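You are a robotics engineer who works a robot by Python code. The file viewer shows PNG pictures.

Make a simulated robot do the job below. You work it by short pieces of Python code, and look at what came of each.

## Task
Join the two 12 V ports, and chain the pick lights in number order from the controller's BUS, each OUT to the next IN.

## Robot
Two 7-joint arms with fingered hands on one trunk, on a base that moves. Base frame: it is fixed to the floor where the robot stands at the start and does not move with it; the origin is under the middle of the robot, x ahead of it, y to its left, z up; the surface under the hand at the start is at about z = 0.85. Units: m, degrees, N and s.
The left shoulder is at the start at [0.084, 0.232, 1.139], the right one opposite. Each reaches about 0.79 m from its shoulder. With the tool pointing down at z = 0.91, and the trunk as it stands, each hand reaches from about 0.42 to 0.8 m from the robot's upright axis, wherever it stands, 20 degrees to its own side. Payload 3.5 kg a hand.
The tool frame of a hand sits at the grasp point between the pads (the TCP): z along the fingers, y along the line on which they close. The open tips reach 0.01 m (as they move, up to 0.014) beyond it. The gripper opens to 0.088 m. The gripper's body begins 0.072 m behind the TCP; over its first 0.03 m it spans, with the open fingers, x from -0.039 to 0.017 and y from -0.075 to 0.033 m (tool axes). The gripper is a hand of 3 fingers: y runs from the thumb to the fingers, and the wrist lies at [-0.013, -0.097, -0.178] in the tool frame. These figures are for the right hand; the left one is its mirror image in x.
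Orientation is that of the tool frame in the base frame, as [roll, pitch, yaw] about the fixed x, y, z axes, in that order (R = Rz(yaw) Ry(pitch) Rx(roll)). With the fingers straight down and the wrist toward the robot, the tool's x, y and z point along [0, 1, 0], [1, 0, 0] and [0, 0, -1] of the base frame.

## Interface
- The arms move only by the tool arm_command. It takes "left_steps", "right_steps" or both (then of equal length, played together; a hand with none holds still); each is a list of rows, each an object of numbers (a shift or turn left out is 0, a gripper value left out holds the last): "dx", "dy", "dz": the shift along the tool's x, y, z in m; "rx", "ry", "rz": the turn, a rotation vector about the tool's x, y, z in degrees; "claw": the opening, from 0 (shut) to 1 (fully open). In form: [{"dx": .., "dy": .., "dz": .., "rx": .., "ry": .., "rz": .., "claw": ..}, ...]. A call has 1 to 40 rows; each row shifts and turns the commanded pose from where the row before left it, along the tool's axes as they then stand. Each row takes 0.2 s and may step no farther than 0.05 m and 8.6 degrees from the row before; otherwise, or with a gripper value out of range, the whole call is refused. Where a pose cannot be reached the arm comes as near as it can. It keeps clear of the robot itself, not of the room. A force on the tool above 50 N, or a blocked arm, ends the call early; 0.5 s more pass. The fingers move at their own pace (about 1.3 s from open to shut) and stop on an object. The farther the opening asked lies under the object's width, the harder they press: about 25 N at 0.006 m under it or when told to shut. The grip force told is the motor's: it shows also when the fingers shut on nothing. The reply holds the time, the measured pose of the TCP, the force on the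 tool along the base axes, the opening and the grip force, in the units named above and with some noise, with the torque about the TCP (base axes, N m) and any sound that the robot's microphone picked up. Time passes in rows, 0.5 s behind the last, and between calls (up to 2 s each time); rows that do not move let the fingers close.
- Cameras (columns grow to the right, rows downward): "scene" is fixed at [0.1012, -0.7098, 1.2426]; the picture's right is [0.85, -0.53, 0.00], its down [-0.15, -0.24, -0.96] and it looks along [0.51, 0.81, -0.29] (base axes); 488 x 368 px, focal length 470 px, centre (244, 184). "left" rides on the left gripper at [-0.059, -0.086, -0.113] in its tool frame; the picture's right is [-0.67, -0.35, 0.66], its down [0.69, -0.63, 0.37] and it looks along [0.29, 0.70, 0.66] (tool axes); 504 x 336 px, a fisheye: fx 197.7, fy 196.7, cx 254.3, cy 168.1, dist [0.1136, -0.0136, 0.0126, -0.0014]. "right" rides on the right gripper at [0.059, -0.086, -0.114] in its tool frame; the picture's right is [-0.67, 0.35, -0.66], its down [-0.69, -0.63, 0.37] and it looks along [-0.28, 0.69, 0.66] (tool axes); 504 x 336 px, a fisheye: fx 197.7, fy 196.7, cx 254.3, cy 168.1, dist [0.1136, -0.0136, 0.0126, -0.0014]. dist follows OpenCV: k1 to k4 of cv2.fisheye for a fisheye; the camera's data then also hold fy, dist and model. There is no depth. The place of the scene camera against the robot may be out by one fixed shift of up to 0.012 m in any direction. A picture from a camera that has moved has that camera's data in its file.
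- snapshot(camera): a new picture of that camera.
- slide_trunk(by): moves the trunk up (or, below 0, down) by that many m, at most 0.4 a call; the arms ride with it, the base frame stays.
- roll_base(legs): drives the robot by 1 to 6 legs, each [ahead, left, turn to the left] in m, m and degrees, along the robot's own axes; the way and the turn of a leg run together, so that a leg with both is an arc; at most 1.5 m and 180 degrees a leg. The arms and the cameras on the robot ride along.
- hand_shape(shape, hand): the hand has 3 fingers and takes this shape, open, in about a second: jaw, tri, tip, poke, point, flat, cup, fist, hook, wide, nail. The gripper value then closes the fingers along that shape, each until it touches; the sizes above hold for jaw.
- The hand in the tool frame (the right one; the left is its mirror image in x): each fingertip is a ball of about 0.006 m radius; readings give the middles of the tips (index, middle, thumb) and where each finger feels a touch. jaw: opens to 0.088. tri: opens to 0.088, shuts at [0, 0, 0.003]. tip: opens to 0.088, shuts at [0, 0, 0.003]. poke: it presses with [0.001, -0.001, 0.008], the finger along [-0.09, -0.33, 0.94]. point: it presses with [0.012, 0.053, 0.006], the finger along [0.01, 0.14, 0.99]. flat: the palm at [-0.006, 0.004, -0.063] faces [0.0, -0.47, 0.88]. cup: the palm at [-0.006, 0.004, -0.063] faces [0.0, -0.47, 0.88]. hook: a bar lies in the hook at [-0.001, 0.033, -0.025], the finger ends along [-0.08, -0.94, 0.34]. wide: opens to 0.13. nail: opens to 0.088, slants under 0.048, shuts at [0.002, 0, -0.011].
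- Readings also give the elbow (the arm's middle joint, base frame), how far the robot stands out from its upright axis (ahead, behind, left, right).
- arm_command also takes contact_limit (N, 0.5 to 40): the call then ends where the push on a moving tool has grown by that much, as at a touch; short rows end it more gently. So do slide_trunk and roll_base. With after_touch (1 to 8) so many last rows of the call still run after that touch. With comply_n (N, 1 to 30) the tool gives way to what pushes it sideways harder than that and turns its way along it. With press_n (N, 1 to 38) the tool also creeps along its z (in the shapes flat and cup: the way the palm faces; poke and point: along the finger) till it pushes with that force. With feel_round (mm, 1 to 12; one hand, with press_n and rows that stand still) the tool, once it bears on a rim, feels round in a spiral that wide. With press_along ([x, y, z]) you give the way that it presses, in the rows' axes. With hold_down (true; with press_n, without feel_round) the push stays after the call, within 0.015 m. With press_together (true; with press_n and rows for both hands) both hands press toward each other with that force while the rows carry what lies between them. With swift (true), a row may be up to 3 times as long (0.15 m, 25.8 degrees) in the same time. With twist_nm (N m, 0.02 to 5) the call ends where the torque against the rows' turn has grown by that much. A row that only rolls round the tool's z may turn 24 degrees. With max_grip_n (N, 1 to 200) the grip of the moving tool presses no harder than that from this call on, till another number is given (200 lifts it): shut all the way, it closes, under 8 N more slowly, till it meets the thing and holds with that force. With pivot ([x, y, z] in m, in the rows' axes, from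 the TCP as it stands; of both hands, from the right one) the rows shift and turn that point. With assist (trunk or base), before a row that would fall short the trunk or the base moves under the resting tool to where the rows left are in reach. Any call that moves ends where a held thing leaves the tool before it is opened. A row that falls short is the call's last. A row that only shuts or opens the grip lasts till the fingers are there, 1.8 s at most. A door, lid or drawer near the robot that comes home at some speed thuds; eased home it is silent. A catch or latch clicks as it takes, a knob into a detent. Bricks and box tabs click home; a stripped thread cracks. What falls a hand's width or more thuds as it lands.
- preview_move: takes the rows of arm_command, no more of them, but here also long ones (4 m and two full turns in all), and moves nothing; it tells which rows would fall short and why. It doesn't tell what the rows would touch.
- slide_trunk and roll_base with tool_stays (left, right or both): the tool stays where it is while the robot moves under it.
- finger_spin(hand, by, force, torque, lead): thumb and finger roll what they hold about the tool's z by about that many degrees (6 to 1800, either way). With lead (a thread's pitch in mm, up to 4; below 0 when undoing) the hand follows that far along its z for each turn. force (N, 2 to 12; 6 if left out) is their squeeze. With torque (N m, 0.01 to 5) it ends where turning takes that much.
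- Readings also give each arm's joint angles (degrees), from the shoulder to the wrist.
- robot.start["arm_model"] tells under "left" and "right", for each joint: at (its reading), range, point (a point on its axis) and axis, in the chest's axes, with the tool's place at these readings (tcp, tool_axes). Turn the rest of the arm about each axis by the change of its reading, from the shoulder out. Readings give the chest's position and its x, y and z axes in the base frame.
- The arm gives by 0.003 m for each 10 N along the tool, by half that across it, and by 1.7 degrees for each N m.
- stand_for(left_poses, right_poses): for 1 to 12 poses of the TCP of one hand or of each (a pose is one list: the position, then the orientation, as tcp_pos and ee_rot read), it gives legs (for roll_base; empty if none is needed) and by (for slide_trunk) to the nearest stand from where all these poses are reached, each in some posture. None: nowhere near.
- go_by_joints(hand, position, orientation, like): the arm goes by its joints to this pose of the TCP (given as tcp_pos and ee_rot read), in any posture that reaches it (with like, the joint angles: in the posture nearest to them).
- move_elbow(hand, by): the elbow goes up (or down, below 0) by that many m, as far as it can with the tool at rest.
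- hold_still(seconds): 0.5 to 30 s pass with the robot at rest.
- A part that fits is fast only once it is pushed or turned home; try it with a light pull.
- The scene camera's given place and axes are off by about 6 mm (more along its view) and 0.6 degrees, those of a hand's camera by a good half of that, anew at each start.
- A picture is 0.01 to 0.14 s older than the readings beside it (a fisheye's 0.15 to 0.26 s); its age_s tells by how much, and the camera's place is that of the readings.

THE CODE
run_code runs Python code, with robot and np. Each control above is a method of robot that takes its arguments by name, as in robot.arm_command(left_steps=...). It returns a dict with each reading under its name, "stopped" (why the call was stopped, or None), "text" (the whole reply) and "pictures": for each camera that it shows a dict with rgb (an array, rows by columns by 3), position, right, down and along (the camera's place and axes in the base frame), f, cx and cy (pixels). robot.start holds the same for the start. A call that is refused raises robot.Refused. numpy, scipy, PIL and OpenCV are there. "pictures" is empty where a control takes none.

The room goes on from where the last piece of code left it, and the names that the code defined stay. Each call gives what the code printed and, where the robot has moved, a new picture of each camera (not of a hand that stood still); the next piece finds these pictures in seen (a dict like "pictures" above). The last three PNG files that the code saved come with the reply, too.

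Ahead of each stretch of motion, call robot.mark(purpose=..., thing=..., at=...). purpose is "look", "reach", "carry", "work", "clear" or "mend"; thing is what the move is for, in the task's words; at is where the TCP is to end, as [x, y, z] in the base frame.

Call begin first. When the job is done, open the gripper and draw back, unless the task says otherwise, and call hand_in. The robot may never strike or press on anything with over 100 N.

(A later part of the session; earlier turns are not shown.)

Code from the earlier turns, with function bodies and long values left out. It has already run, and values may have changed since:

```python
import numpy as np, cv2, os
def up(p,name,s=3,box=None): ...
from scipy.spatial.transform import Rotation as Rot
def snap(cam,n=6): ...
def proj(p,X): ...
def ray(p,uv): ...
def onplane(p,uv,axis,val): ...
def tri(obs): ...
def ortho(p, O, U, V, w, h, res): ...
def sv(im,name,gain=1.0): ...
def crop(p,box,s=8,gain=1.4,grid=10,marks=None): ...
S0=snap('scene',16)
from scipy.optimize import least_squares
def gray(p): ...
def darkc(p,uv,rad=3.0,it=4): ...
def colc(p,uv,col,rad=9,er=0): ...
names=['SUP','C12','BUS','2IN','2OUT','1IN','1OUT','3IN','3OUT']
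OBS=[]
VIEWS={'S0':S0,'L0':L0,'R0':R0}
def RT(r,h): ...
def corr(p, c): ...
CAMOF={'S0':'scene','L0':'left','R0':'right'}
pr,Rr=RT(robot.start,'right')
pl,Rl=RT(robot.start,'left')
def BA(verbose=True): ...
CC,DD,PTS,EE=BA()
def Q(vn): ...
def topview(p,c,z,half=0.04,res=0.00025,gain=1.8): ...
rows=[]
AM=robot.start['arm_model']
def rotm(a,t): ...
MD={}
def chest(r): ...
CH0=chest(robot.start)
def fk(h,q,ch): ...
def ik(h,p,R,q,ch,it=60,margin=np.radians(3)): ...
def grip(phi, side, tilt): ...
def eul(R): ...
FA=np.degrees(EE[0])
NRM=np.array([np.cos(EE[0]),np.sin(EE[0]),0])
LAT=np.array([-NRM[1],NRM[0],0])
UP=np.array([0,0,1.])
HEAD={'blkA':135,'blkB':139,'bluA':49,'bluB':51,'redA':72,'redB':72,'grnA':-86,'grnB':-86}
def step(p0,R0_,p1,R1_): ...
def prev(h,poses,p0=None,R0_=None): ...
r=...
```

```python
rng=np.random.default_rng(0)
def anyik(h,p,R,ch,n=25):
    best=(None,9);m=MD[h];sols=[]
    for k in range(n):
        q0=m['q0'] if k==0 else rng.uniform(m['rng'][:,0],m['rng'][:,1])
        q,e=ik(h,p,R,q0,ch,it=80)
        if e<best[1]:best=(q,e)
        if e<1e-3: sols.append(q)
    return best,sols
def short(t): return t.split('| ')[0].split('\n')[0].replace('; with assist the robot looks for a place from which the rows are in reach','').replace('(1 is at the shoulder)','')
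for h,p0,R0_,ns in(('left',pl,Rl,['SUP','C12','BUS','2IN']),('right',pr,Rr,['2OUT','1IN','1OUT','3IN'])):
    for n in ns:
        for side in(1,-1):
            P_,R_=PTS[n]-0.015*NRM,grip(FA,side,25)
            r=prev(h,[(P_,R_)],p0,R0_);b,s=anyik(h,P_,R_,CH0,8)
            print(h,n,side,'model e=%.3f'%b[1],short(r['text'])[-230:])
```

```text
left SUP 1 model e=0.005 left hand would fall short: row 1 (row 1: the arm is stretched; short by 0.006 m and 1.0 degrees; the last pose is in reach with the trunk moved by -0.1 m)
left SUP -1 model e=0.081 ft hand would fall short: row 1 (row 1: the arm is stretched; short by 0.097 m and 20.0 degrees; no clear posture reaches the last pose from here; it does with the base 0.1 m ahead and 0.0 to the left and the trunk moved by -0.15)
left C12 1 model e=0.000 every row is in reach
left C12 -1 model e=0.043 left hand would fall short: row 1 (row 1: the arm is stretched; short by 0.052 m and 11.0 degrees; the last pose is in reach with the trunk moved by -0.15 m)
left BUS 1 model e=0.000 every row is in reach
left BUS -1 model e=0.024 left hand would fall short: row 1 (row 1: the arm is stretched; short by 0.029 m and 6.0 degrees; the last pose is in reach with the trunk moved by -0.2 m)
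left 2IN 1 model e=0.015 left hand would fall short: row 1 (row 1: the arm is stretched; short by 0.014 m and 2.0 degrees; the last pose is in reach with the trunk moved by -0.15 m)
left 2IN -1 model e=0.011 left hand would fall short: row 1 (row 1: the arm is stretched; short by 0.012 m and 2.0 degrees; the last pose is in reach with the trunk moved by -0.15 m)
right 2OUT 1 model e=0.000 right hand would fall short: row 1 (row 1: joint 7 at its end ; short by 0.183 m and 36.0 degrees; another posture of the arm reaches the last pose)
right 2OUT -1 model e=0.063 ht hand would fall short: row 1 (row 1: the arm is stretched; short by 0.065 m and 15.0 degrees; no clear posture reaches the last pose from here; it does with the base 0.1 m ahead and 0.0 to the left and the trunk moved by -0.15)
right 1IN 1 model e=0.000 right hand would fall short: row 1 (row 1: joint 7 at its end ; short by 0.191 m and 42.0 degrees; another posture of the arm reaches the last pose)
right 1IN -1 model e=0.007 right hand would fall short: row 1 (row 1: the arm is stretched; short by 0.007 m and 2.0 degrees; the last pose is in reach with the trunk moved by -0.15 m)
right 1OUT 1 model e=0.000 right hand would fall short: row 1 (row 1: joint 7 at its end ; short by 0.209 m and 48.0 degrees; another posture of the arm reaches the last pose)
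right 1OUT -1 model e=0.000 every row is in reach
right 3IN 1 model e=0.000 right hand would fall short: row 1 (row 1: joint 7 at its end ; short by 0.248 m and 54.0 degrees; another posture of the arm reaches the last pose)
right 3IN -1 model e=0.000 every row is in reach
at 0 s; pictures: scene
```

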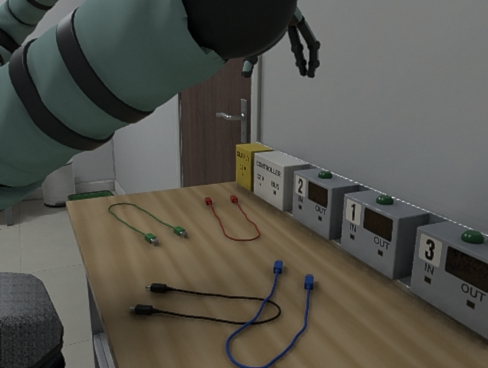

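```python
def gridtop(p,x0,x1,y0,y1,z,res=0.0005,gain=1.5,stepg=0.05):
    im=ortho(p,[x1,y1,z],[0,-1,0],[-1,0,0],y1-y0,x1-x0,res)
    im=np.ascontiguousarray(np.clip(im*gain,0,255).astype(np.uint8))
    for y in np.arange(np.ceil(y0/stepg)*stepg,y1,stepg):
        j=int(round((y1-y)/res));cv2.putText(im,'%.2f'%y,(j-16,14),0,0.42,(255,255,0),1)
        for x in np.arange(np.ceil(x0/stepg)*stepg,x1,stepg):
            i=int(round((x1-x)/res));cv2.drawMarker(im,(j,i),(255,255,0),cv2.MARKER_CROSS,5,1)
    for x in np.arange(np.ceil(x0/stepg)*stepg,x1,stepg):
        i=int(round((x1-x)/res));cv2.putText(im,'%.2f'%x,(2,i+4),0,0.42,(255,255,0),1)
    return im
sv(np.vstack([gridtop(Q('L0'),0.52,0.8,-0.2,0.42,0.855),gridtop(Q('R0'),0.52,0.8,-0.2,0.42,0.855)]),'a.png')
def faceview(p,s0,s1,z0=0.84,z1=1.01,res=0.0006,gain=1.5,dn=0):
    O=NRM*(EE[1]+dn)+LAT*s1+UP*z1
    im=ortho(p,O,-LAT,-UP,s1-s0,z1-z0,res);im=np.ascontiguousarray(np.clip(im*gain,0,255).astype(np.uint8))
    for z in np.arange(np.ceil(z0/0.02)*0.02,z1,0.02):
        i=int(round((z1-z)/res));cv2.line(im,(0,i),(8,i),(255,255,0),1);cv2.putText(im,'%.2f'%z,(10,i+4),0,0.4,(255,255,0),1)
    for n in names:
        cv2.drawMarker(im,(int(round((s1-PTS[n]@LAT)/res)),int(round((z1-PTS[n][2])/res))),(255,0,255),cv2.MARKER_CROSS,5,1)
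    return im
sv(np.vstack([faceview(Q(v),-0.33,0.56) for v in('S0','L0','R0')]),'b.png')
print({n:round(PTS[n]@LAT,4) for n in PTS});print({n:round(EE[1]-PTS[n]@NRM,4) for n in PTS})
```

```text
{'1IN': np.float64(-0.0206), '1OUT': np.float64(-0.1003), '2IN': np.float64(0.1685), '2OUT': np.float64(0.0888), '3IN': np.float64(-0.2097), '3OUT': np.float64(-0.2893), 'BUS': np.float64(0.2881), 'C12': np.float64(0.368), 'SUP': np.float64(0.4774), 'blkA': np.float64(0.0117), 'blkB': np.float64(-0.0434), 'bluA': np.float64(0.0008), 'bluB': np.float64(-0.0729), 'dome1': np.float64(-0.0604), 'dome2': np.float64(0.1289), 'dome3': np.float64(-0.2498), 'grnA': np.float64(0.2482), 'grnB': np.float64(0.2333), 'redA': np.float64(0.4029), 'redB': np.float64(0.4139)}
{'1IN': np.float64(0.0), '1OUT': np.float64(0.0), '2IN': np.float64(-0.0), '2OUT': np.float64(-0.0001), '3IN': np.float64(-0.0), '3OUT': np.float64(0.0001), 'BUS': np.float64(-0.0), 'C12': np.float64(-0.0), 'SUP': np.float64(0.0001), 'blkA': np.float64(0.3662), 'blkB': np.float64(0.4073), 'bluA': np.float64(0.1478), 'bluB': np.float64(0.1278), 'dome1': np.float64(-0.0347), 'dome2': np.float64(-0.0346), 'dome3': np.float64(-0.0343), 'grnA': np.float64(0.2615), 'grnB': np.float64(0.3298), 'redA': np.float64(0.0592), 'redB': np.float64(0.128)}
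at 0 s; pictures: a.png, b.png
```

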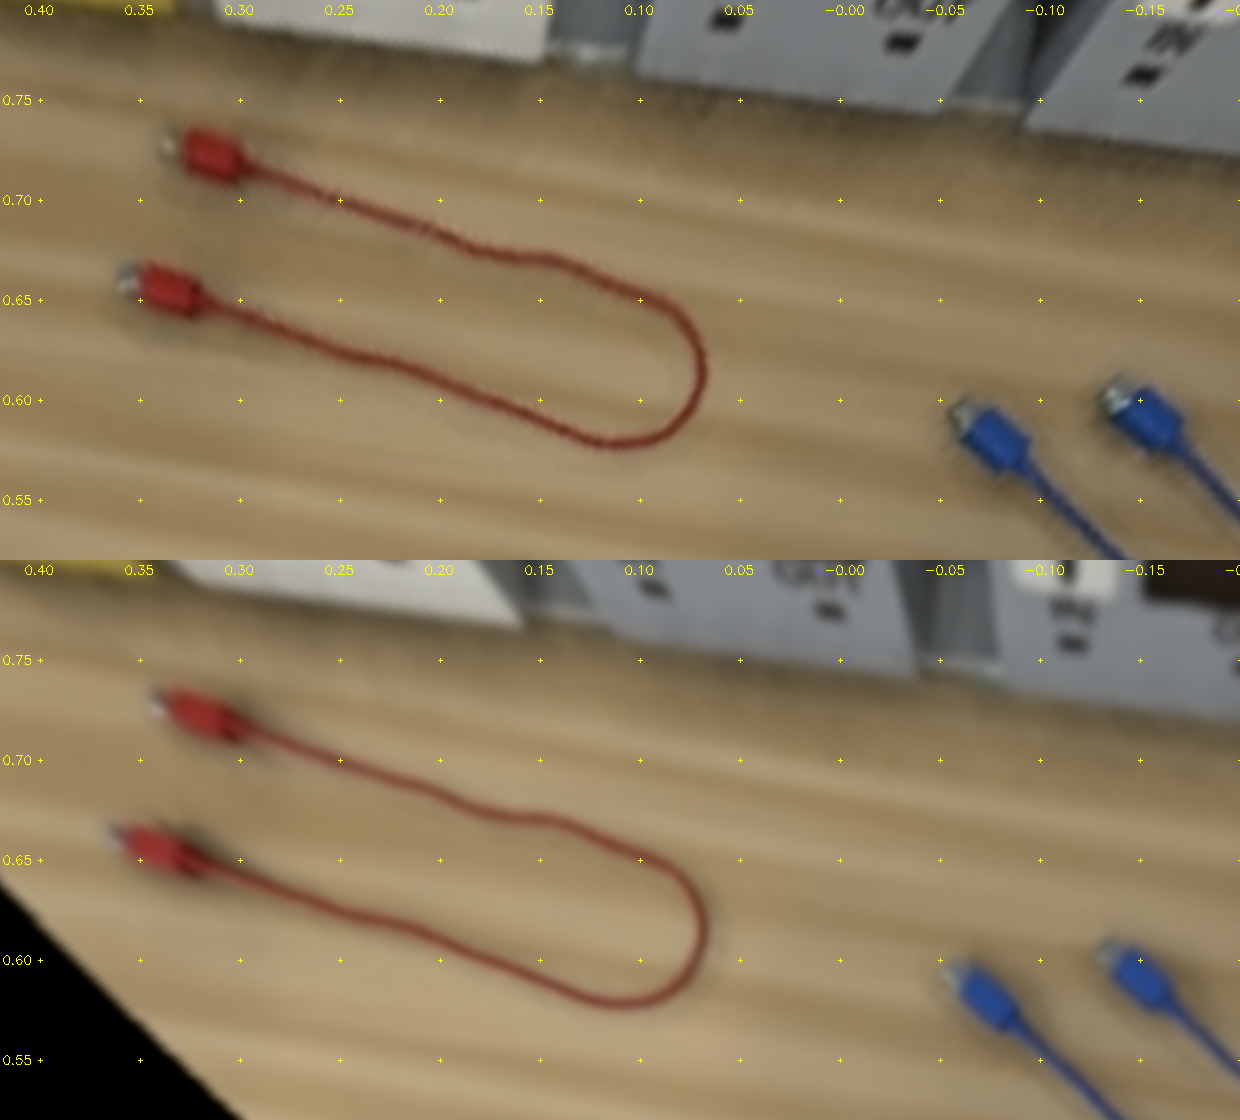

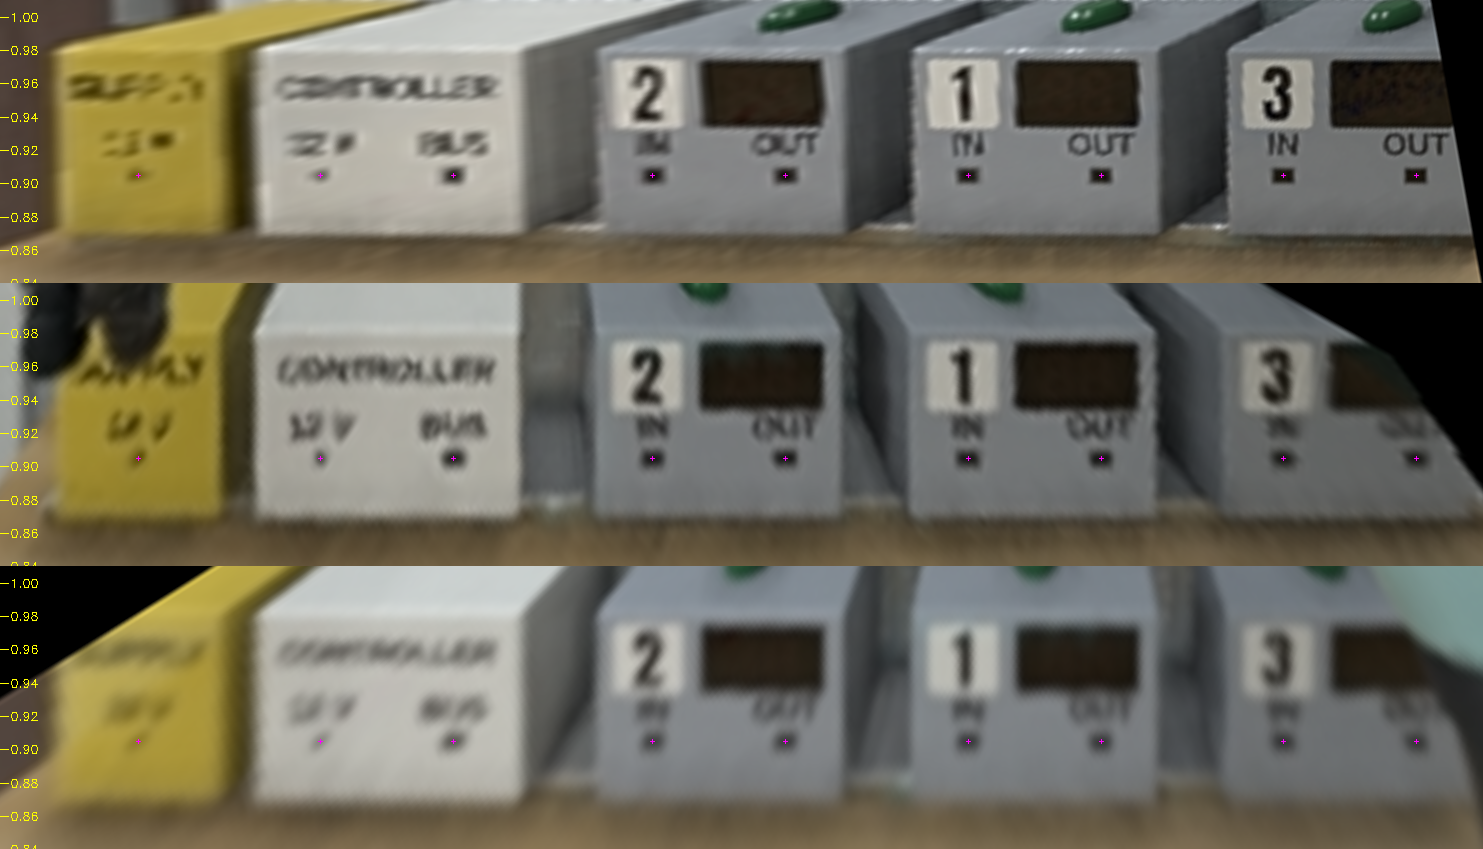

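```python
from scipy.interpolate import PchipInterpolator, CubicSpline
RDEF=np.array([[0,1,0],[1,0,0],[0,0,-1.]]).T
def ori(psi,b=0,a=0):
    return Rot.from_euler('z',psi,degrees=True).as_matrix()@RDEF@Rot.from_euler('y',b,degrees=True).as_matrix()@Rot.from_euler('x',a,degrees=True).as_matrix()
def unori(R,near=0):
    # inverse of ori
    f=lambda x:Rot.from_matrix(ori(*x).T@R).as_rotvec()
    y=R[:,1];x0=[np.degrees(np.arctan2(y[1],y[0])),0,0]
    s=least_squares(f,x0).x;s[0]+=360*np.round((near-s[0])/360);return s
LAST=dict(robot.start)
CUR={h:np.concatenate([RT(LAST,h)[0],unori(RT(LAST,h)[1])]) for h in('left','right')}
CLAW={'left':1.0,'right':1.0}
def dense(start,wps,dmax=0.035,amax=7.5,ease=3,nmin=2):
    W=np.array([start]+[np.array(w,float) for w in wps])
    seg=np.array([max(np.linalg.norm(W[i+1,:3]-W[i,:3])/dmax,np.linalg.norm(W[i+1,3:]-W[i,3:])/amax,1e-3) for i in range(len(W)-1)])
    t=np.concatenate([[0],np.cumsum(seg)]);f=PchipInterpolator(t,W) if len(W)>2 else (lambda u:W[0]+np.outer(u,(W[1]-W[0])/t[1]))
    u=np.linspace(0,t[-1],600);D=f(u)
    c=np.maximum(np.linalg.norm(np.diff(D[:,:3],axis=0),axis=1)/dmax,np.linalg.norm(np.diff(D[:,3:],axis=0),axis=1)/amax)
    s=np.concatenate([[0],np.cumsum(c)]);L=s[-1]
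    n=nmin
    while True:
        v=np.minimum(1,np.minimum(np.arange(1,n+1)/ease,np.arange(n,0,-1)/ease))
        if v.sum()>=L: break
        n+=1
    ss=np.cumsum(v)/v.sum()*L
    return f(np.interp(ss,s,u))
def torows(start,D,claw=None,c0=None,cfrac=(0,1)):
    rows=[];p,R=start[:3],ori(*start[3:])
    for i,d in enumerate(D):
        p1,R1=d[:3],ori(*d[3:]);r=step(p,R,p1,R1);p,R=p1,R1
        if claw is not None:
            u=np.clip(((i+1)/len(D)-cfrac[0])/(cfrac[1]-cfrac[0]),0,1);r['claw']=float(c0+(claw-c0)*u)
        rows.append(r)
    return rows
def note(r,h,show=True):
    global LAST
    LAST=dict(LAST);LAST.update({k:v for k,v in r.items() if k!='pictures'})
    if show:
        p,R=RT(LAST,h);print(h,'t',r.get('time_s'),'stopped',r['stopped'],'\n pos',p,'ori',unori(R,CUR[h][3]).round(1),'F',LAST[h+'_wrist_force'],'T',LAST[h+'_ft_torque'],'open',LAST[h+'_opening'],'grip',LAST[h+'_finger_force'],'\n q',LAST[h+'_joint angles'],'elbow',LAST[h+'_elbow'],'chest',LAST['chest position'])
        extra=[l for l in r['text'].split('\n') if not any(l.startswith(k) for k in('time_s','left_tcp','left_ee','left_wrist','left_ft','left_open','left_finger_f','left_shape','left_fingertips','left_joint','left_elbow','right_','trunk travel','robot x','stands out','chest'))]
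        if extra: print(' |'.join(extra))
def sync(h):
    p,R=RT(LAST,h);CUR[h]=np.concatenate([p,unori(R,CUR[h][3])])
def pv(h,wps,start=None,**kw):
    st=CUR[h] if start is None else start
    D=dense(st,wps,**kw);n=len(D)
    if n>40: D=D[np.round(np.linspace(0,n-1,40)).astype(int)]
    r=robot.preview_move(**{h+'_steps':torows(st,D)});print('preview',n,'rows:',short(r['text']));return r
def go(h,wps,claw=None,cfrac=(0,1),dmax=0.035,amax=7.5,ease=3,nmin=2,tail=0,**kw):
    D=dense(CUR[h],wps,dmax,amax,ease,nmin);rows=torows(CUR[h],D,claw,CLAW[h],cfrac)+[{'dx':0.0}]*tail
    assert len(rows)<=40,len(rows)
    r=robot.arm_command(**{h+'_steps':rows},**kw)
    CUR[h]=np.array(D[-1])
    if claw is not None: CLAW[h]=claw
    note(r,h)
    if r['stopped']: sync(h)
    return r
print(CUR)
def plug_pose(c,phi,side,tilt,psi_near=0):
    psi=phi+90*side;psi+=360*np.round((psi_near-psi)/360);return np.concatenate([c,[psi,-side*tilt,0]])
A1=[0.617,0.12,0.90,-100,0,0]
gB=plug_pose(PTS['blkB']+[0,0,0.005],139,1,15,-130);print(gB)
pv('left',[[0.57,0.16,1.03,-65,0,0],A1])
pv('left',[[0.57,0.16,1.03,-65,0,0],A1,[0.617,0.12,0.86,-100,0,0],[0.632,-0.026,0.86,-100,0,0],[0.60,-0.03,0.92,-100,0,0],gB+[0.02,0,0.07,0,0,0],gB])
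pv('left',[[0.57,0.16,1.03,-65,0,0],A1,[0.617,0.12,0.86,-100,0,0],[0.632,-0.026,0.86,-100,0,0],[0.60,-0.03,0.92,-100,0,0],gB+[0.02,0,0.07,0,0,0],gB,gB+[0.03,0.03,0.1,0,0,0],[0.5,0.2,1.0,-20,-15,0],plug_pose(PTS['SUP']-0.12*NRM,FA,1,15,80)])
```

```text
{'left': array([ 0.434     ,  0.2593    ,  1.2369    ,  0.09999245, -0.10000003,
        0.09999996]), 'right': array([ 4.83300000e-01, -1.82100000e-01,  1.21740000e+00, -9.54167251e-15,
        3.91594983e-31,  9.54167251e-15])}
[ 3.13904646e-01 -8.54686063e-02  8.61308610e-01 -1.31000000e+02
 -1.50000000e+01  0.00000000e+00]
preview 16 rows: every row is in reach
preview 34 rows: left hand would fall short: row 20, 21 (row 20: the arm is stretched; short by 0.022 m and 0.0 degrees; another posture of the arm reaches the last pose)
preview 66 rows: left hand would fall short: row 13 (row 13: the arm is stretched; short by 0.045 m and 0.0 degrees; another posture of the arm reaches the last pose)
at 0 s; pictures: scene
```

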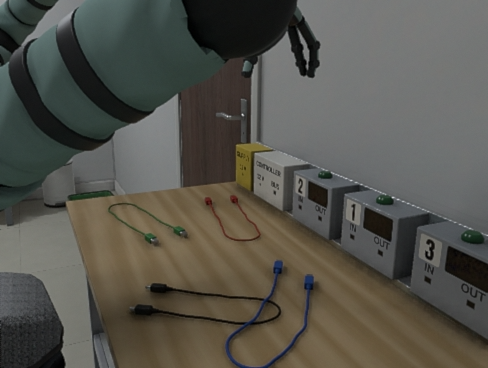

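```python
def tf(w,bx,by,bh):
    # pose w as seen after the base has moved by (bx,by,bh) from its present place -> equivalent pose for the present stand
    b0=np.array(LAST['robot x, y, heading']);c=np.array([b0[0],b0[1],0]) if np.hypot(b0[0],b0[1])>0.01 else np.zeros(3)
    w=np.array(w,float).copy();w[:3]=c+Rot.from_euler('z',-bh,degrees=True).apply(w[:3]-c-[bx,by,0]);w[3]-=bh;return w
def pvlong(h,wps,base=(0,0,0)):
    st=CUR[h];W=[tf(w,*base) for w in wps]
    D=dense(st,W,ease=1);n=len(D)
    if n>40: D=D[np.round(np.linspace(0,n-1,40)).astype(int)]
    r=robot.preview_move(**{h+'_steps':torows(st,D)});return short(r['text'])
def portpose(n,side,tilt,back=0.016,extra=0): return plug_pose(PTS[n]-(back-extra)*NRM,FA,side,tilt,80*side)
for bh in(-20,-28,-35):
    print('--- heading',bh)
    for n,side,tilt in(('SUP',1,15),('C12',1,15),('BUS',-1,20),('1IN',-1,20),('2IN',-1,20),('1OUT',-1,20),('2OUT',1,15),('2OUT',-1,20),('3IN',-1,20)):
        out=[]
        for ex in(0.0,0.02,0.04):
            w=portpose(n,side,tilt,extra=ex);w0=w.copy();w0[:3]-=0.15*NRM;w0[2]+=0.08
            t=pvlong('left',[w0,w],(0,0,bh));out.append('ok' if t.startswith('every') else t[t.find('(row'):][:75])
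            if out[-1]!='ok':break
        print(n,side,out)
```

```text
--- heading -20
SUP 1 ['ok', 'ok', 'ok']
C12 1 ['(row 13: joint 3, 7 at its end ; short by 0.01 m and 3.0 degrees; another p']
BUS -1 ['ok', 'ok', '(row 17: the arm is stretched; short by 0.011 m and 0.0 degrees; the last p']
1IN -1 ['ok', 'ok', 'ok']
2IN -1 ['ok', 'ok', 'ok']
1OUT -1 ['ok', '(row 18: the arm is stretched; short by 0.003 m and 0.0 degrees; the last p']
2OUT 1 ['(row 12: joint 3, 7 at its end ; short by 0.009 m and 3.0 degrees; another ']
2OUT -1 ['ok', 'ok', 'ok']
3IN -1 ['(row 18: the arm is stretched; short by 0.01 m and 0.0 degrees; the last po']
--- heading -28
SUP 1 ['ok', 'ok', 'ok']
C12 1 ['(row 13: joint 1, 3, 7 at its end ; short by 0.025 m and 8.0 degrees; anoth']
BUS -1 ['ok', 'ok', 'ok']
1IN -1 ['ok', 'ok', 'ok']
2IN -1 ['ok', 'ok', 'ok']
1OUT -1 ['ok', 'ok', 'ok']
2OUT 1 ['(row 12: joint 3, 7 at its end ; short by 0.009 m and 4.0 degrees; another ']
2OUT -1 ['ok', 'ok', 'ok']
3IN -1 ['ok', '(row 18: the arm is stretched; short by 0.021 m and 0.0 degrees; the last p']
--- heading -35
SUP 1 ['ok', 'ok', 'ok']
C12 1 ['ok', 'ok', 'ok']
BUS -1 ['ok', 'ok', 'ok']
1IN -1 ['ok', 'ok', 'ok']
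2IN -1 ['ok', 'ok', 'ok']
1OUT -1 ['ok', 'ok', 'ok']
2OUT 1 ['(row 12: joint 1, 3, 7 at its end ; short by 0.009 m and 4.0 degrees; anoth']
2OUT -1 ['ok', 'ok', 'ok']
3IN -1 ['ok', 'ok', '(row 16: the arm is stretched; short by 0.006 m and 0.0 degrees; the last p']
at 0 s; pictures: scene
```

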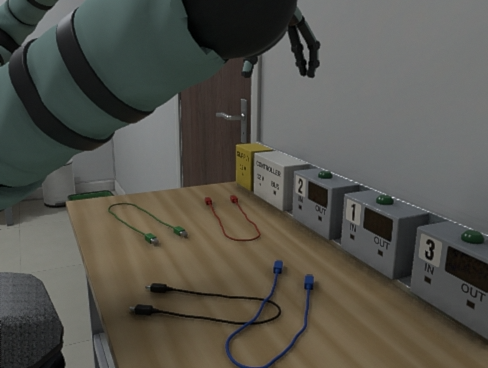

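```python
for bh in(-28,-32,-36):
    B=(0,0,bh);print('---',bh)
    seq=[A1,[0.617,0.12,0.86,-100,0,0],[0.632,-0.026,0.86,-100,0,0],[0.60,-0.03,0.92,-100,0,0],gB+[0.02,0,0.07,0,0,0],gB]
    print('drag+B',pvlong('left',seq,B))
    w=portpose('SUP',1,15,extra=0.03);w0=w.copy();w0[:3]-=0.12*NRM;w0[2]+=0.03;w0[3]-=10
    print('carry',pvlong('left',seq+[gB+[0.03,0.03,0.1,0,0,0],[0.5,0.22,1.0,-20,-15,0],w0,w],B))
    for n,c,phi,side,near in(('blkA',[0.475,0.075,0.86],228,1,-40),('blkA',[0.475,0.075,0.86],228,-1,-220),('redA',[0.70,0.187,0.86],80,-1,0),('redB',[0.635,0.207,0.86],80,-1,0),('bluA',PTS['bluA'],49,-1,-40),('bluB',PTS['bluB'],51,-1,-40),('grnA',PTS['grnA'],-86,-1,-176),('grnB',PTS['grnB'],-86,-1,-176)):
        g=plug_pose(np.array(c),phi,side,20 if side<0 else 15,near);print(n,side,pvlong('left',[g+[0,0,0.08,0,0,0],g],B)[:150])
```

```text
--- -28
drag+B every row is in reach
carry every row is in reach
blkA 1 every row is in reach
blkA -1 left hand would fall short: row 12, 13, 14, 15, 16, 17, 18, 19, 20, 21, 22, 23, 24 (row 12: joint 5 at its end ; short by 0.004 m and 7.0 degrees; ano
redA -1 every row is in reach
redB -1 every row is in reach
bluA -1 every row is in reach
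bluB -1 every row is in reach
grnA -1 left hand would fall short: row 11, 12, 13, 14, 15, 16, 17, 18, 19 (row 11: joint 5 at its end ; short by 0.009 m and 7.0 degrees; another posture of 
grnB -1 left hand would fall short: row 10, 11, 12, 13, 14, 15, 16, 17, 18 (row 10: joint 5 at its end ; short by 0.006 m and 3.0 degrees; another posture of 
--- -32
drag+B every row is in reach
carry every row is in reach
blkA 1 every row is in reach
blkA -1 left hand would fall short: row 11, 12, 13, 14, 15, 16, 17, 18, 19, 20, 21, 22, 23, 24 (row 11: joint 5 at its end ; short by 0.005 m and 7.0 degrees;
redA -1 every row is in reach
redB -1 every row is in reach
bluA -1 every row is in reach
bluB -1 every row is in reach
grnA -1 left hand would fall short: row 10, 11, 12, 13, 14, 15, 16, 17, 18 (row 10: joint 1, 5 at its end ; short by 0.003 m and 2.0 degrees; another posture 
grnB -1 left hand would fall short: row 10, 11, 12, 13, 14, 15, 16, 17 (row 10: joint 1, 5 at its end ; short by 0.004 m and 2.0 degrees; another posture of t
--- -36
drag+B every row is in reach
carry every row is in reach
blkA 1 every row is in reach
blkA -1 left hand would fall short: row 10, 11, 12, 13, 14, 15, 16, 17, 18, 19, 20, 21, 22, 23 (row 10: joint 5 at its end ; short by 0.003 m and 4.0 degrees;
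redA -1 every row is in reach
redB -1 every row is in reach
bluA -1 every row is in reach
bluB -1 every row is in reach
grnA -1 left hand would fall short: row 10, 11, 12, 13, 14, 15, 16, 17, 18 (row 10: joint 1, 5 at its end ; short by 0.004 m and 2.0 degrees; another posture 
grnB -1 left hand would fall short: row 10, 11, 12, 13, 14, 15, 16, 17, 18 (row 10: joint 1, 5 at its end ; short by 0.007 m and 3.0 degrees; another posture
at 0 s; pictures: scene
```

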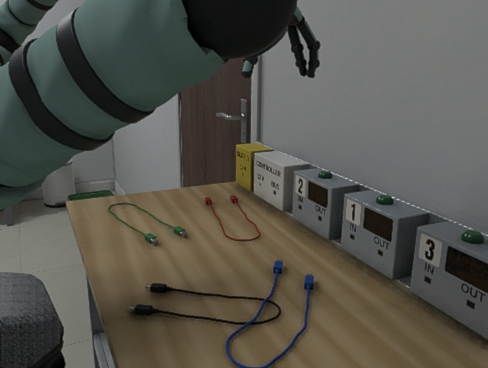

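```python
for bh in(-20,-28,-34):
    B=(0,0,bh);print('---',bh)
    w=portpose('1OUT',-1,20);w[:3]-=0.05*NRM;w[2]+=0.04
    for n in('grnA','grnB'):
      for tilt in(20,):
        g=plug_pose(PTS[n],-86,-1,tilt,-176)
        print(n,pvlong('left',[A1,w,g+[0,0,0.08,0,0,0],g,g+[0,0,0.08,0,0,0],w],B)[:170])
    g=plug_pose(np.array([0.475,0.075,0.86]),228,-1,20,-220)
    print('blkA-1',pvlong('left',[A1,g+[0,0,0.08,0,0,0],g],B)[:170])
    g=plug_pose(np.array([0.475,0.075,0.86]),228,1,15,-40)
    w=portpose('C12',1,15);w0=w.copy();w0[:3]-=0.08*NRM;w0[3]-=10
    print('C12+1',pvlong('left',[g+[0,0,0.08,0,0,0],g,[0.55,0.22,1.0,10,-15,0],w0,w],B)[:170])
    for side in(1,-1):
        w=portpose('C12',side,15 if side>0 else 20);wt=tf(w,*B)
        b,s=anyik('left',wt[:3],ori(*wt[3:]),CH0,25);print(side,[np.degrees(q).round(0).tolist() for q in s[:6]])
    g=tf(plug_pose(PTS['grnB'],-86,-1,20,-176),*B);b,s=anyik('left',g[:3],ori(*g[3:]),CH0,25);print('grnB',[np.degrees(q).round(0).tolist() for q in s[:6]])
```

```text
--- -20
grnA left hand would fall short: row 25, 26, 27, 28, 29, 30, 31, 32 (row 25: joint 5 at its end ; short by 0.004 m and 1.0 degrees; another posture of the arm reaches the last
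grnB left hand would fall short: row 25, 26, 27, 30, 31 (row 25: joint 5 at its end ; short by 0.005 m and 1.0 degrees; another posture of the arm reaches the last pose)
blkA-1 left hand would fall short: row 22, 23, 24, 25, 26, 27, 28, 29 (row 22: joint 5 at its end ; short by 0.007 m and 5.0 degrees; another posture of the arm reaches the last
C12+1 every row is in reach
1 [[78.0, 66.0, -71.0, 63.0, 87.0, -106.0, 159.0], [71.0, 10.0, 57.0, 63.0, -35.0, -98.0, 96.0], [78.0, 7.0, 73.0, 63.0, -53.0, -87.0, 89.0], [92.0, 67.0, -98.0, 63.0, -139.0, 94.0, -78.0], [56.0, 43.0, -6.0, 62.0, 135.0, 128.0, -128.0], [65.0, 15.0, 44.0, 63.0, 93.0, 107.0, -144.0]]
-1 []
grnB [[70.0, 94.0, -83.0, 112.0, 159.0, -88.0, -119.0], [23.0, 74.0, -17.0, 110.0, -107.0, 121.0, 10.0], [58.0, 93.0, -68.0, 112.0, -77.0, 92.0, 11.0], [-57.0, 137.0, 31.0, 104.0, -42.0, 75.0, -7.0], [27.0, 80.0, -25.0, 110.0, -98.0, 113.0, 11.0], [19.0, 56.0, -0.0, 110.0, -144.0, 157.0, -10.0]]
--- -28
grnA left hand would fall short: row 25, 26, 27, 28, 29, 30, 31, 32 (row 25: joint 5 at its end ; short by 0.012 m and 3.0 degrees; another posture of the arm reaches the last
grnB left hand would fall short: row 25, 26, 27, 30, 31 (row 25: joint 5 at its end ; short by 0.016 m and 3.0 degrees; another posture of the arm reaches the last pose)
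blkA-1 left hand would fall short: row 21, 22, 23, 24, 25, 26, 27, 28, 29 (row 21: joint 5 at its end ; short by 0.004 m and 3.0 degrees; another posture of the arm reaches the 
C12+1 every row is in reach
1 [[72.0, 81.0, -73.0, 73.0, 91.0, -103.0, 162.0], [109.0, 22.0, 135.0, 73.0, 30.0, 39.0, -120.0], [50.0, 30.0, 32.0, 73.0, 11.0, -125.0, 119.0], [44.0, 56.0, -4.0, 72.0, 61.0, -133.0, 152.0], [77.0, 11.0, 81.0, 74.0, -55.0, -83.0, 79.0], [63.0, 16.0, 58.0, 73.0, -27.0, -104.0, 94.0]]
-1 [[59.0, 78.0, -52.0, 35.0, 161.0, -91.0, -87.0], [72.0, 81.0, -88.0, 36.0, -45.0, 85.0, 34.0], [50.0, 66.0, 0.0, 35.0, 124.0, -108.0, -74.0], [74.0, 81.0, -91.0, 36.0, -42.0, 85.0, 34.0], [52.0, 73.0, -26.0, 35.0, -97.0, 98.0, 40.0], [93.0, 55.0, 144.0, 35.0, 60.0, 110.0, -1.0]]
grnB [[85.0, 106.0, -107.0, 117.0, 159.0, -81.0, -129.0], [43.0, 106.0, -62.0, 117.0, -68.0, 84.0, 7.0], [1.0, 64.0, 11.0, 114.0, -124.0, 139.0, 1.0], [2.0, 96.0, -13.0, 114.0, 157.0, -95.0, -112.0], [24.0, 104.0, -40.0, 116.0, -70.0, 86.0, 8.0], [118.0, 22.0, 144.0, 116.0, 28.0, 97.0, -95.0]]
--- -34
grnA left hand would fall short: row 25, 26, 27, 28, 29, 30, 31, 32 (row 25: joint 5 at its end ; short by 0.015 m and 3.0 degrees; another posture of the arm reaches the last
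grnB left hand would fall short: row 26, 30 (row 26: joint 5 at its end ; short by 0.011 m and 2.0 degrees; another posture of the arm reaches the last pose)
blkA-1 left hand would fall short: row 22, 23, 24, 25, 26, 27, 28, 29, 30 (row 22: joint 5 at its end ; short by 0.009 m and 7.0 degrees; another posture of the arm reaches the 
C12+1 every row is in reach
1 [[69.0, 91.0, -76.0, 79.0, 93.0, -98.0, 163.0], [48.0, 87.0, -45.0, 78.0, -161.0, 109.0, -87.0], [-62.0, 143.0, 21.0, 68.0, 118.0, -65.0, 151.0], [61.0, 19.0, 66.0, 79.0, -29.0, -101.0, 87.0], [65.0, 17.0, 71.0, 79.0, -36.0, -96.0, 83.0], [63.0, 18.0, 68.0, 79.0, -31.0, -100.0, 85.0]]
-1 [[40.0, 85.0, -35.0, 41.0, 161.0, -90.0, -87.0], [34.0, 72.0, 8.0, 41.0, 130.0, -107.0, -73.0], [38.0, 64.0, 30.0, 41.0, 113.0, -121.0, -67.0], [40.0, 85.0, -35.0, 41.0, 161.0, -90.0, -87.0], [93.0, 86.0, -144.0, 41.0, -4.0, 83.0, 19.0], [47.0, 56.0, 52.0, 42.0, 94.0, -136.0, -63.0]]
grnB [[97.0, 116.0, -124.0, 119.0, 157.0, -81.0, -131.0], [89.0, 6.0, 116.0, 120.0, -43.0, -151.0, 157.0], [92.0, 8.0, 119.0, 119.0, 18.0, 142.0, -140.0], [-8.0, 54.0, 26.0, 117.0, -146.0, 161.0, -15.0], [74.0, 115.0, -102.0, 120.0, -65.0, 79.0, 2.0], [119.0, 118.0, -144.0, 118.0, 155.0, -84.0, -127.0]]
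at 0 s; pictures: scene
```

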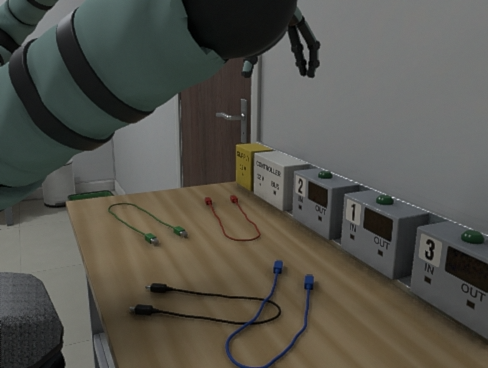

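```python
robot.mark(purpose="reach",thing="red cable lying in front of the 12 V ports",at=[0.617,0.12,0.895])
r=robot.roll_base(legs=[[0,0,-30]]);note(r,'left');print(r['robot x, y, heading'])
sync('left');sync('right')
def addview(name,cam,n=8):
    VIEWS[name]=snap(cam,n);CAMOF[name]=cam;VIEWS[name]['state']={k:v for k,v in LAST.items() if k!='text'};return VIEWS[name]
addview('L1','left');addview('S1','scene');addview('R1','right')
A1=[0.617,0.12,0.895,-100,0,0]
r=pv('left',[[0.60,0.105,1.0,-85,0,0],A1])
if r['text'].startswith('every'):
    go('left',[[0.60,0.105,1.0,-85,0,0],A1],claw=0.34)
    addview('L2','left');print(LAST['left_fingertips'])
```

```text
left t 2.0 stopped None 
 pos [0.5066 0.0094 1.2369] ori [-29.8  -0.1   0.1] F [0.3, -0.1, 0.5] T [-0.01, 0.0, 0.01] open 0.0875 grip 0.1 
 q [111.7, 87.9, -49.6, 111.9, 140.3, -124.1, 96.1] elbow [0.4212, 0.3095, 1.2605] chest [0.0214, -0.0114, 1.121]
[0.0009, 0.001, -29.9]
preview 14 rows: every row is in reach
left t 6.0 stopped None 
 pos [0.6162 0.121  0.8962] ori [-99.8   0.1   0.1] F [-0.1, 0.4, 0.6] T [0.01, 0.0, -0.03] open 0.0287 grip 0.0 
 q [50.0, 92.3, -50.9, 88.9, 151.8, -72.4, -53.1] elbow [0.411, 0.3724, 1.1385] chest [0.0234, -0.0137, 1.1195]
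left joints allow a turn about the tool's z of: [50.0, -40.0]
[[-0.0049, 0.02, 0.0041], [0.009, 0.0215, 0.0033], [-0.0003, -0.0209, 0.0019]]
at 6 s; pictures: scene, right, left
```

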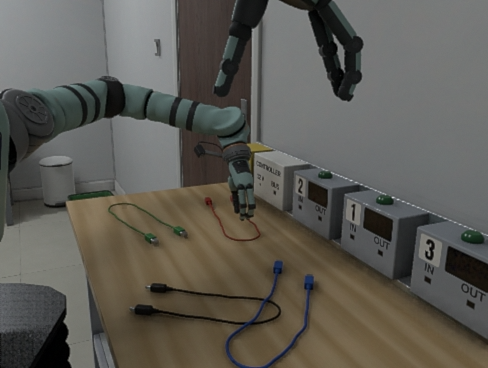

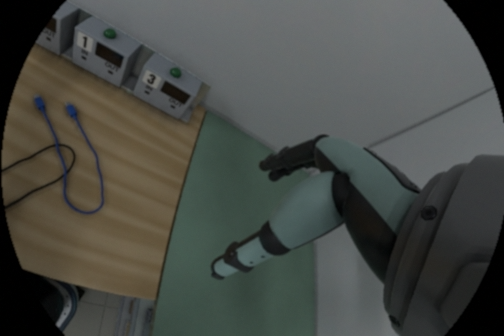

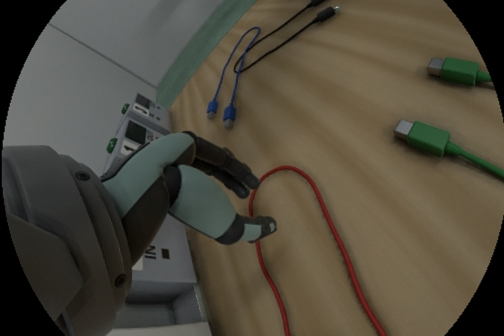

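```python
addview('S2','scene')
L2=VIEWS['L2'];q=Q('L2')
sv(np.hstack([crop(L2,(385,45,500,175),s=7,gain=1.7),crop(L2,(120,170,200,300),s=7,gain=1.5,marks=[proj(q,PTS['2IN'])])]),'a.png')
sv(crop(VIEWS['L1'],(0,0,504,336),s=3,grid=50,marks=[proj(Q('L1'),PTS[n]) for n in PTS]),'b.png')
pL,RL=RT(LAST,'left');pR,RR_=RT(LAST,'right')
sv(np.hstack([crop(VIEWS['S2'],(205,165,285,245),s=9,marks=[proj(Q('S2'),pL+RL@np.array(f)) for f in LAST['left_fingertips']]),crop(VIEWS['S2'],(200,40,380,220),s=4,marks=[proj(Q('S2'),pR+RR_@np.array(f)) for f in LAST['right_fingertips']])]),'c.png')
```

```text
at 6 s; pictures: a.png, b.png, c.png
```

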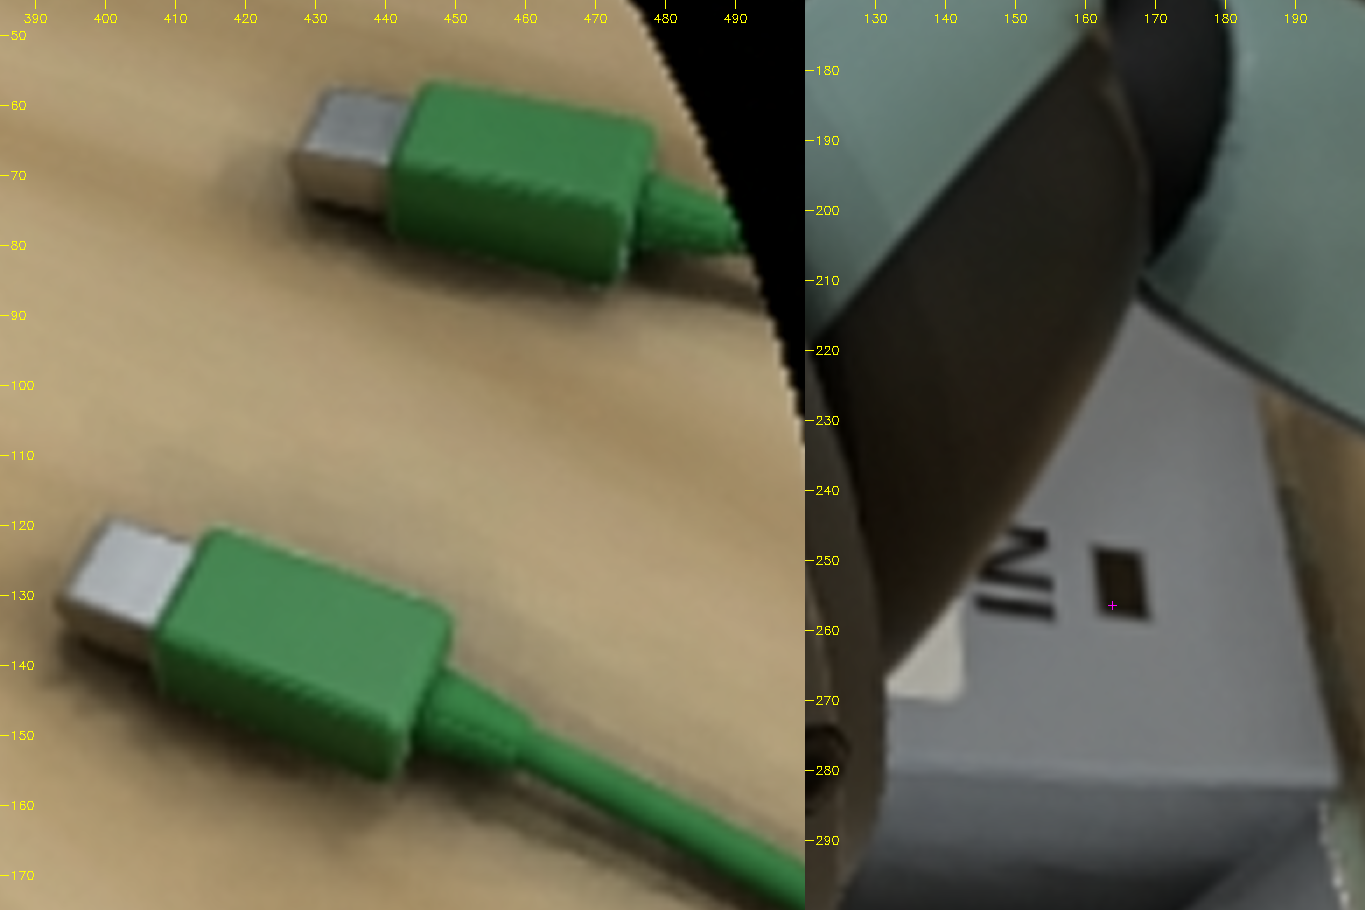

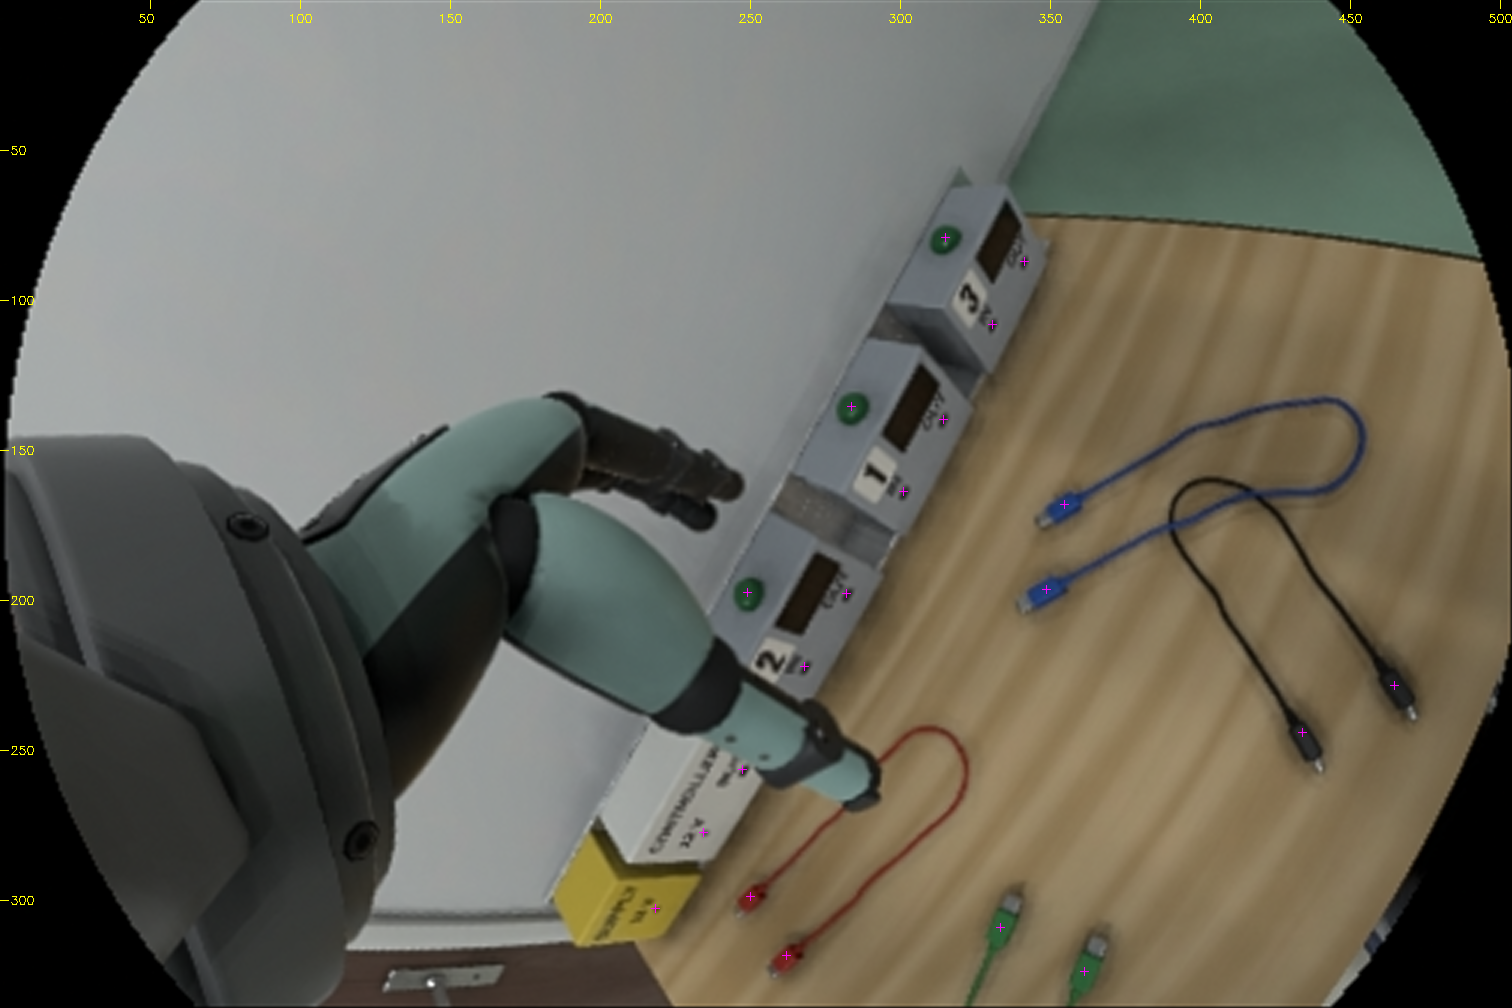

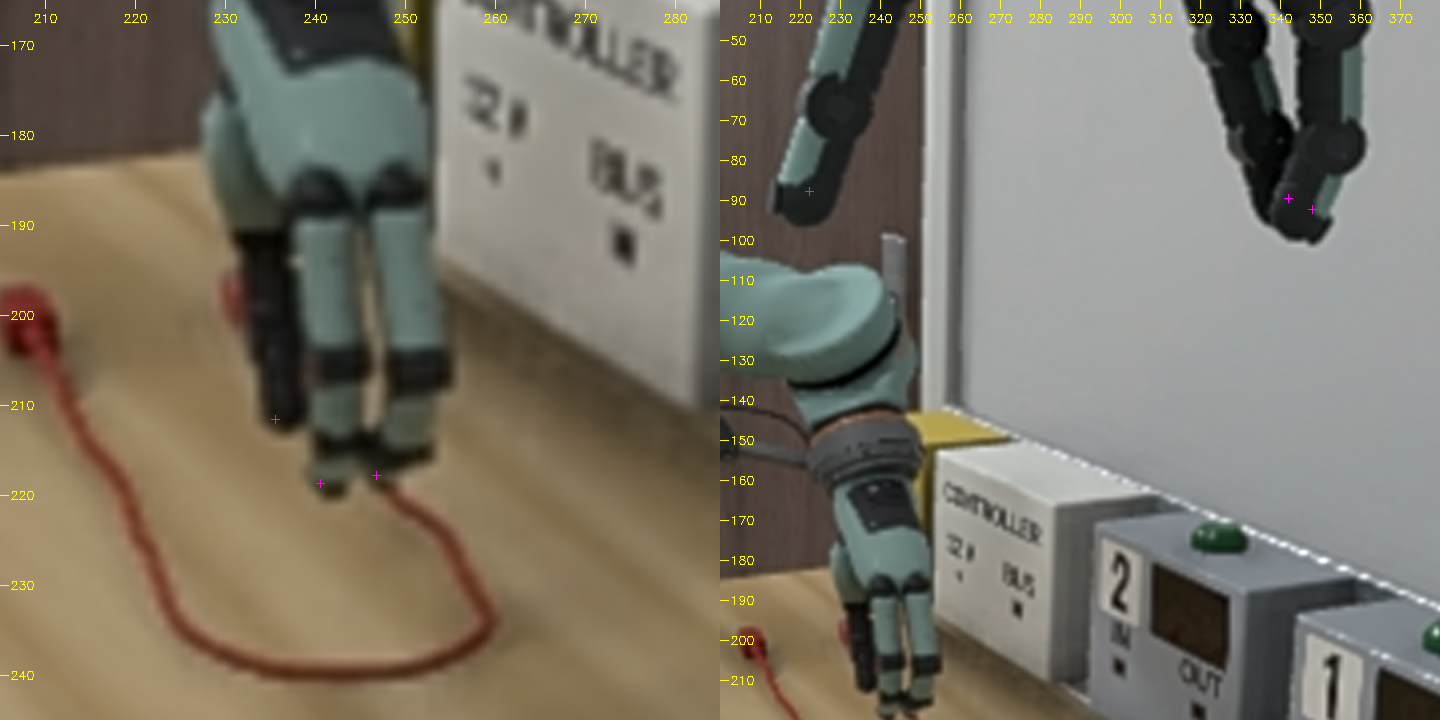

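```python
def addports(vn,ns,show=False):
    q=Q(vn)
    for n in ns:
        uv=proj(q,PTS[n]);w=0.003 if n in('SUP','C12') else 0.0065
        rad=max(2.0,1.25*max(np.linalg.norm(proj(q,PTS[n]+w*LAT+sg*min(w,0.0045)*UP)-uv) for sg in(1,-1))+0.3)
        g=gray(VIEWS[vn]);c=darkc(VIEWS[vn],uv,rad,it=8)
        OBS.append((vn,n,c,0.3))
        if show: print(vn,n,uv.round(1),c.round(1),round(rad,1))
addports('L1',['SUP','C12','2IN','2OUT','1IN','1OUT','3IN','3OUT'],True)
addports('R1',['1IN','1OUT','3IN','3OUT'],True)
OBS.append(('L2','2IN',darkc(L2,(165,253.3),7.5),0.3));print(OBS[-1])
for vn,ns in(('L1',['dome1','dome2','dome3']),('R1',['dome1','dome3'])):
    for n in ns: OBS.append((vn,n,colc(VIEWS[vn],proj(Q(vn),PTS[n]),'g',rad=10),0.7))
# the plug blobs are biased by the cords: loosen them
OBS=[(a,b,c,(1.5 if b[:3] in('red','grn','blu','blk') else s)) for a,b,c,s in OBS]
CC,DD,PTS,EE=BA()
```

```text
L1 SUP [218.2 302.7] [218.9 303. ] 2.0
L1 C12 [234.4 277.2] [235.1 277.6] 2.1
L1 2IN [268.  222.1] [266.7 221.9] 3.7
L1 2OUT [282.1 197.8] [282.1 198. ] 3.5
L1 1IN [301.1 163.8] [301.2 164.3] 3.6
L1 1OUT [314.2 139.5] [314.  139.9] 3.7
L1 3IN [330.6 108. ] [330.1 108.2] 3.7
L1 3OUT [341.3  86.9] [340.1  86.5] 3.6
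R1 1IN [81.6 56.7] [83.  57.1] 4.3
R1 1OUT [108.2  71.1] [109.5  71.5] 4.2
R1 3IN [144.8  91.2] [146.1  91.6] 3.9
R1 3OUT [170.7 105.6] [171.9 105.9] 3.6
('L2', '2IN', array([165.03082844, 253.29119403]), 0.3)
cost 23.475578780776562 226
scene [-4.  -6.4 -1.3] [ 0.31  0.35 -0.28]
left [ 2.  -0.6 -4.8] [-0.22  0.73  0.05]
right [-1.7 -0.7  0.5] [ 0.24 -0.2  -0.15]
face -7.399630331514312 [0.72576365 0.90429414 0.86115696]
1IN [ 0.7166 -0.117   0.9043]
1OUT [ 0.7064 -0.1958  0.9042]
2IN [0.7412 0.0701 0.9043]
2OUT [ 0.7308 -0.0086  0.9043]
3IN [ 0.6924 -0.3042  0.9042]
3OUT [ 0.682  -0.3831  0.9044]
BUS [0.7563 0.1884 0.9046]
C12 [0.7666 0.2673 0.9046]
SUP [0.7805 0.3752 0.9048]
blkA [ 0.3583 -0.0375  0.8592]
blkB [ 0.3106 -0.0867  0.8582]
bluA [ 0.5728 -0.0767  0.8611]
bluB [ 0.5831 -0.1522  0.8611]
dome1 [ 0.7462 -0.1608  0.9839]
dome2 [0.7703 0.0265 0.9841]
dome3 [ 0.7216 -0.3482  0.9841]
grnA [0.4926 0.1831 0.8613]
grnB [0.4233 0.1774 0.8613]
redA [0.7119 0.3089 0.8611]
redB [0.6455 0.329  0.8611]
[('S0', 'grnB', array([0.38, 0.7 ])), ('L1', '2IN', array([1.39, 0.3 ]))]
at 6 s; pictures: none, as the robot has not moved
```

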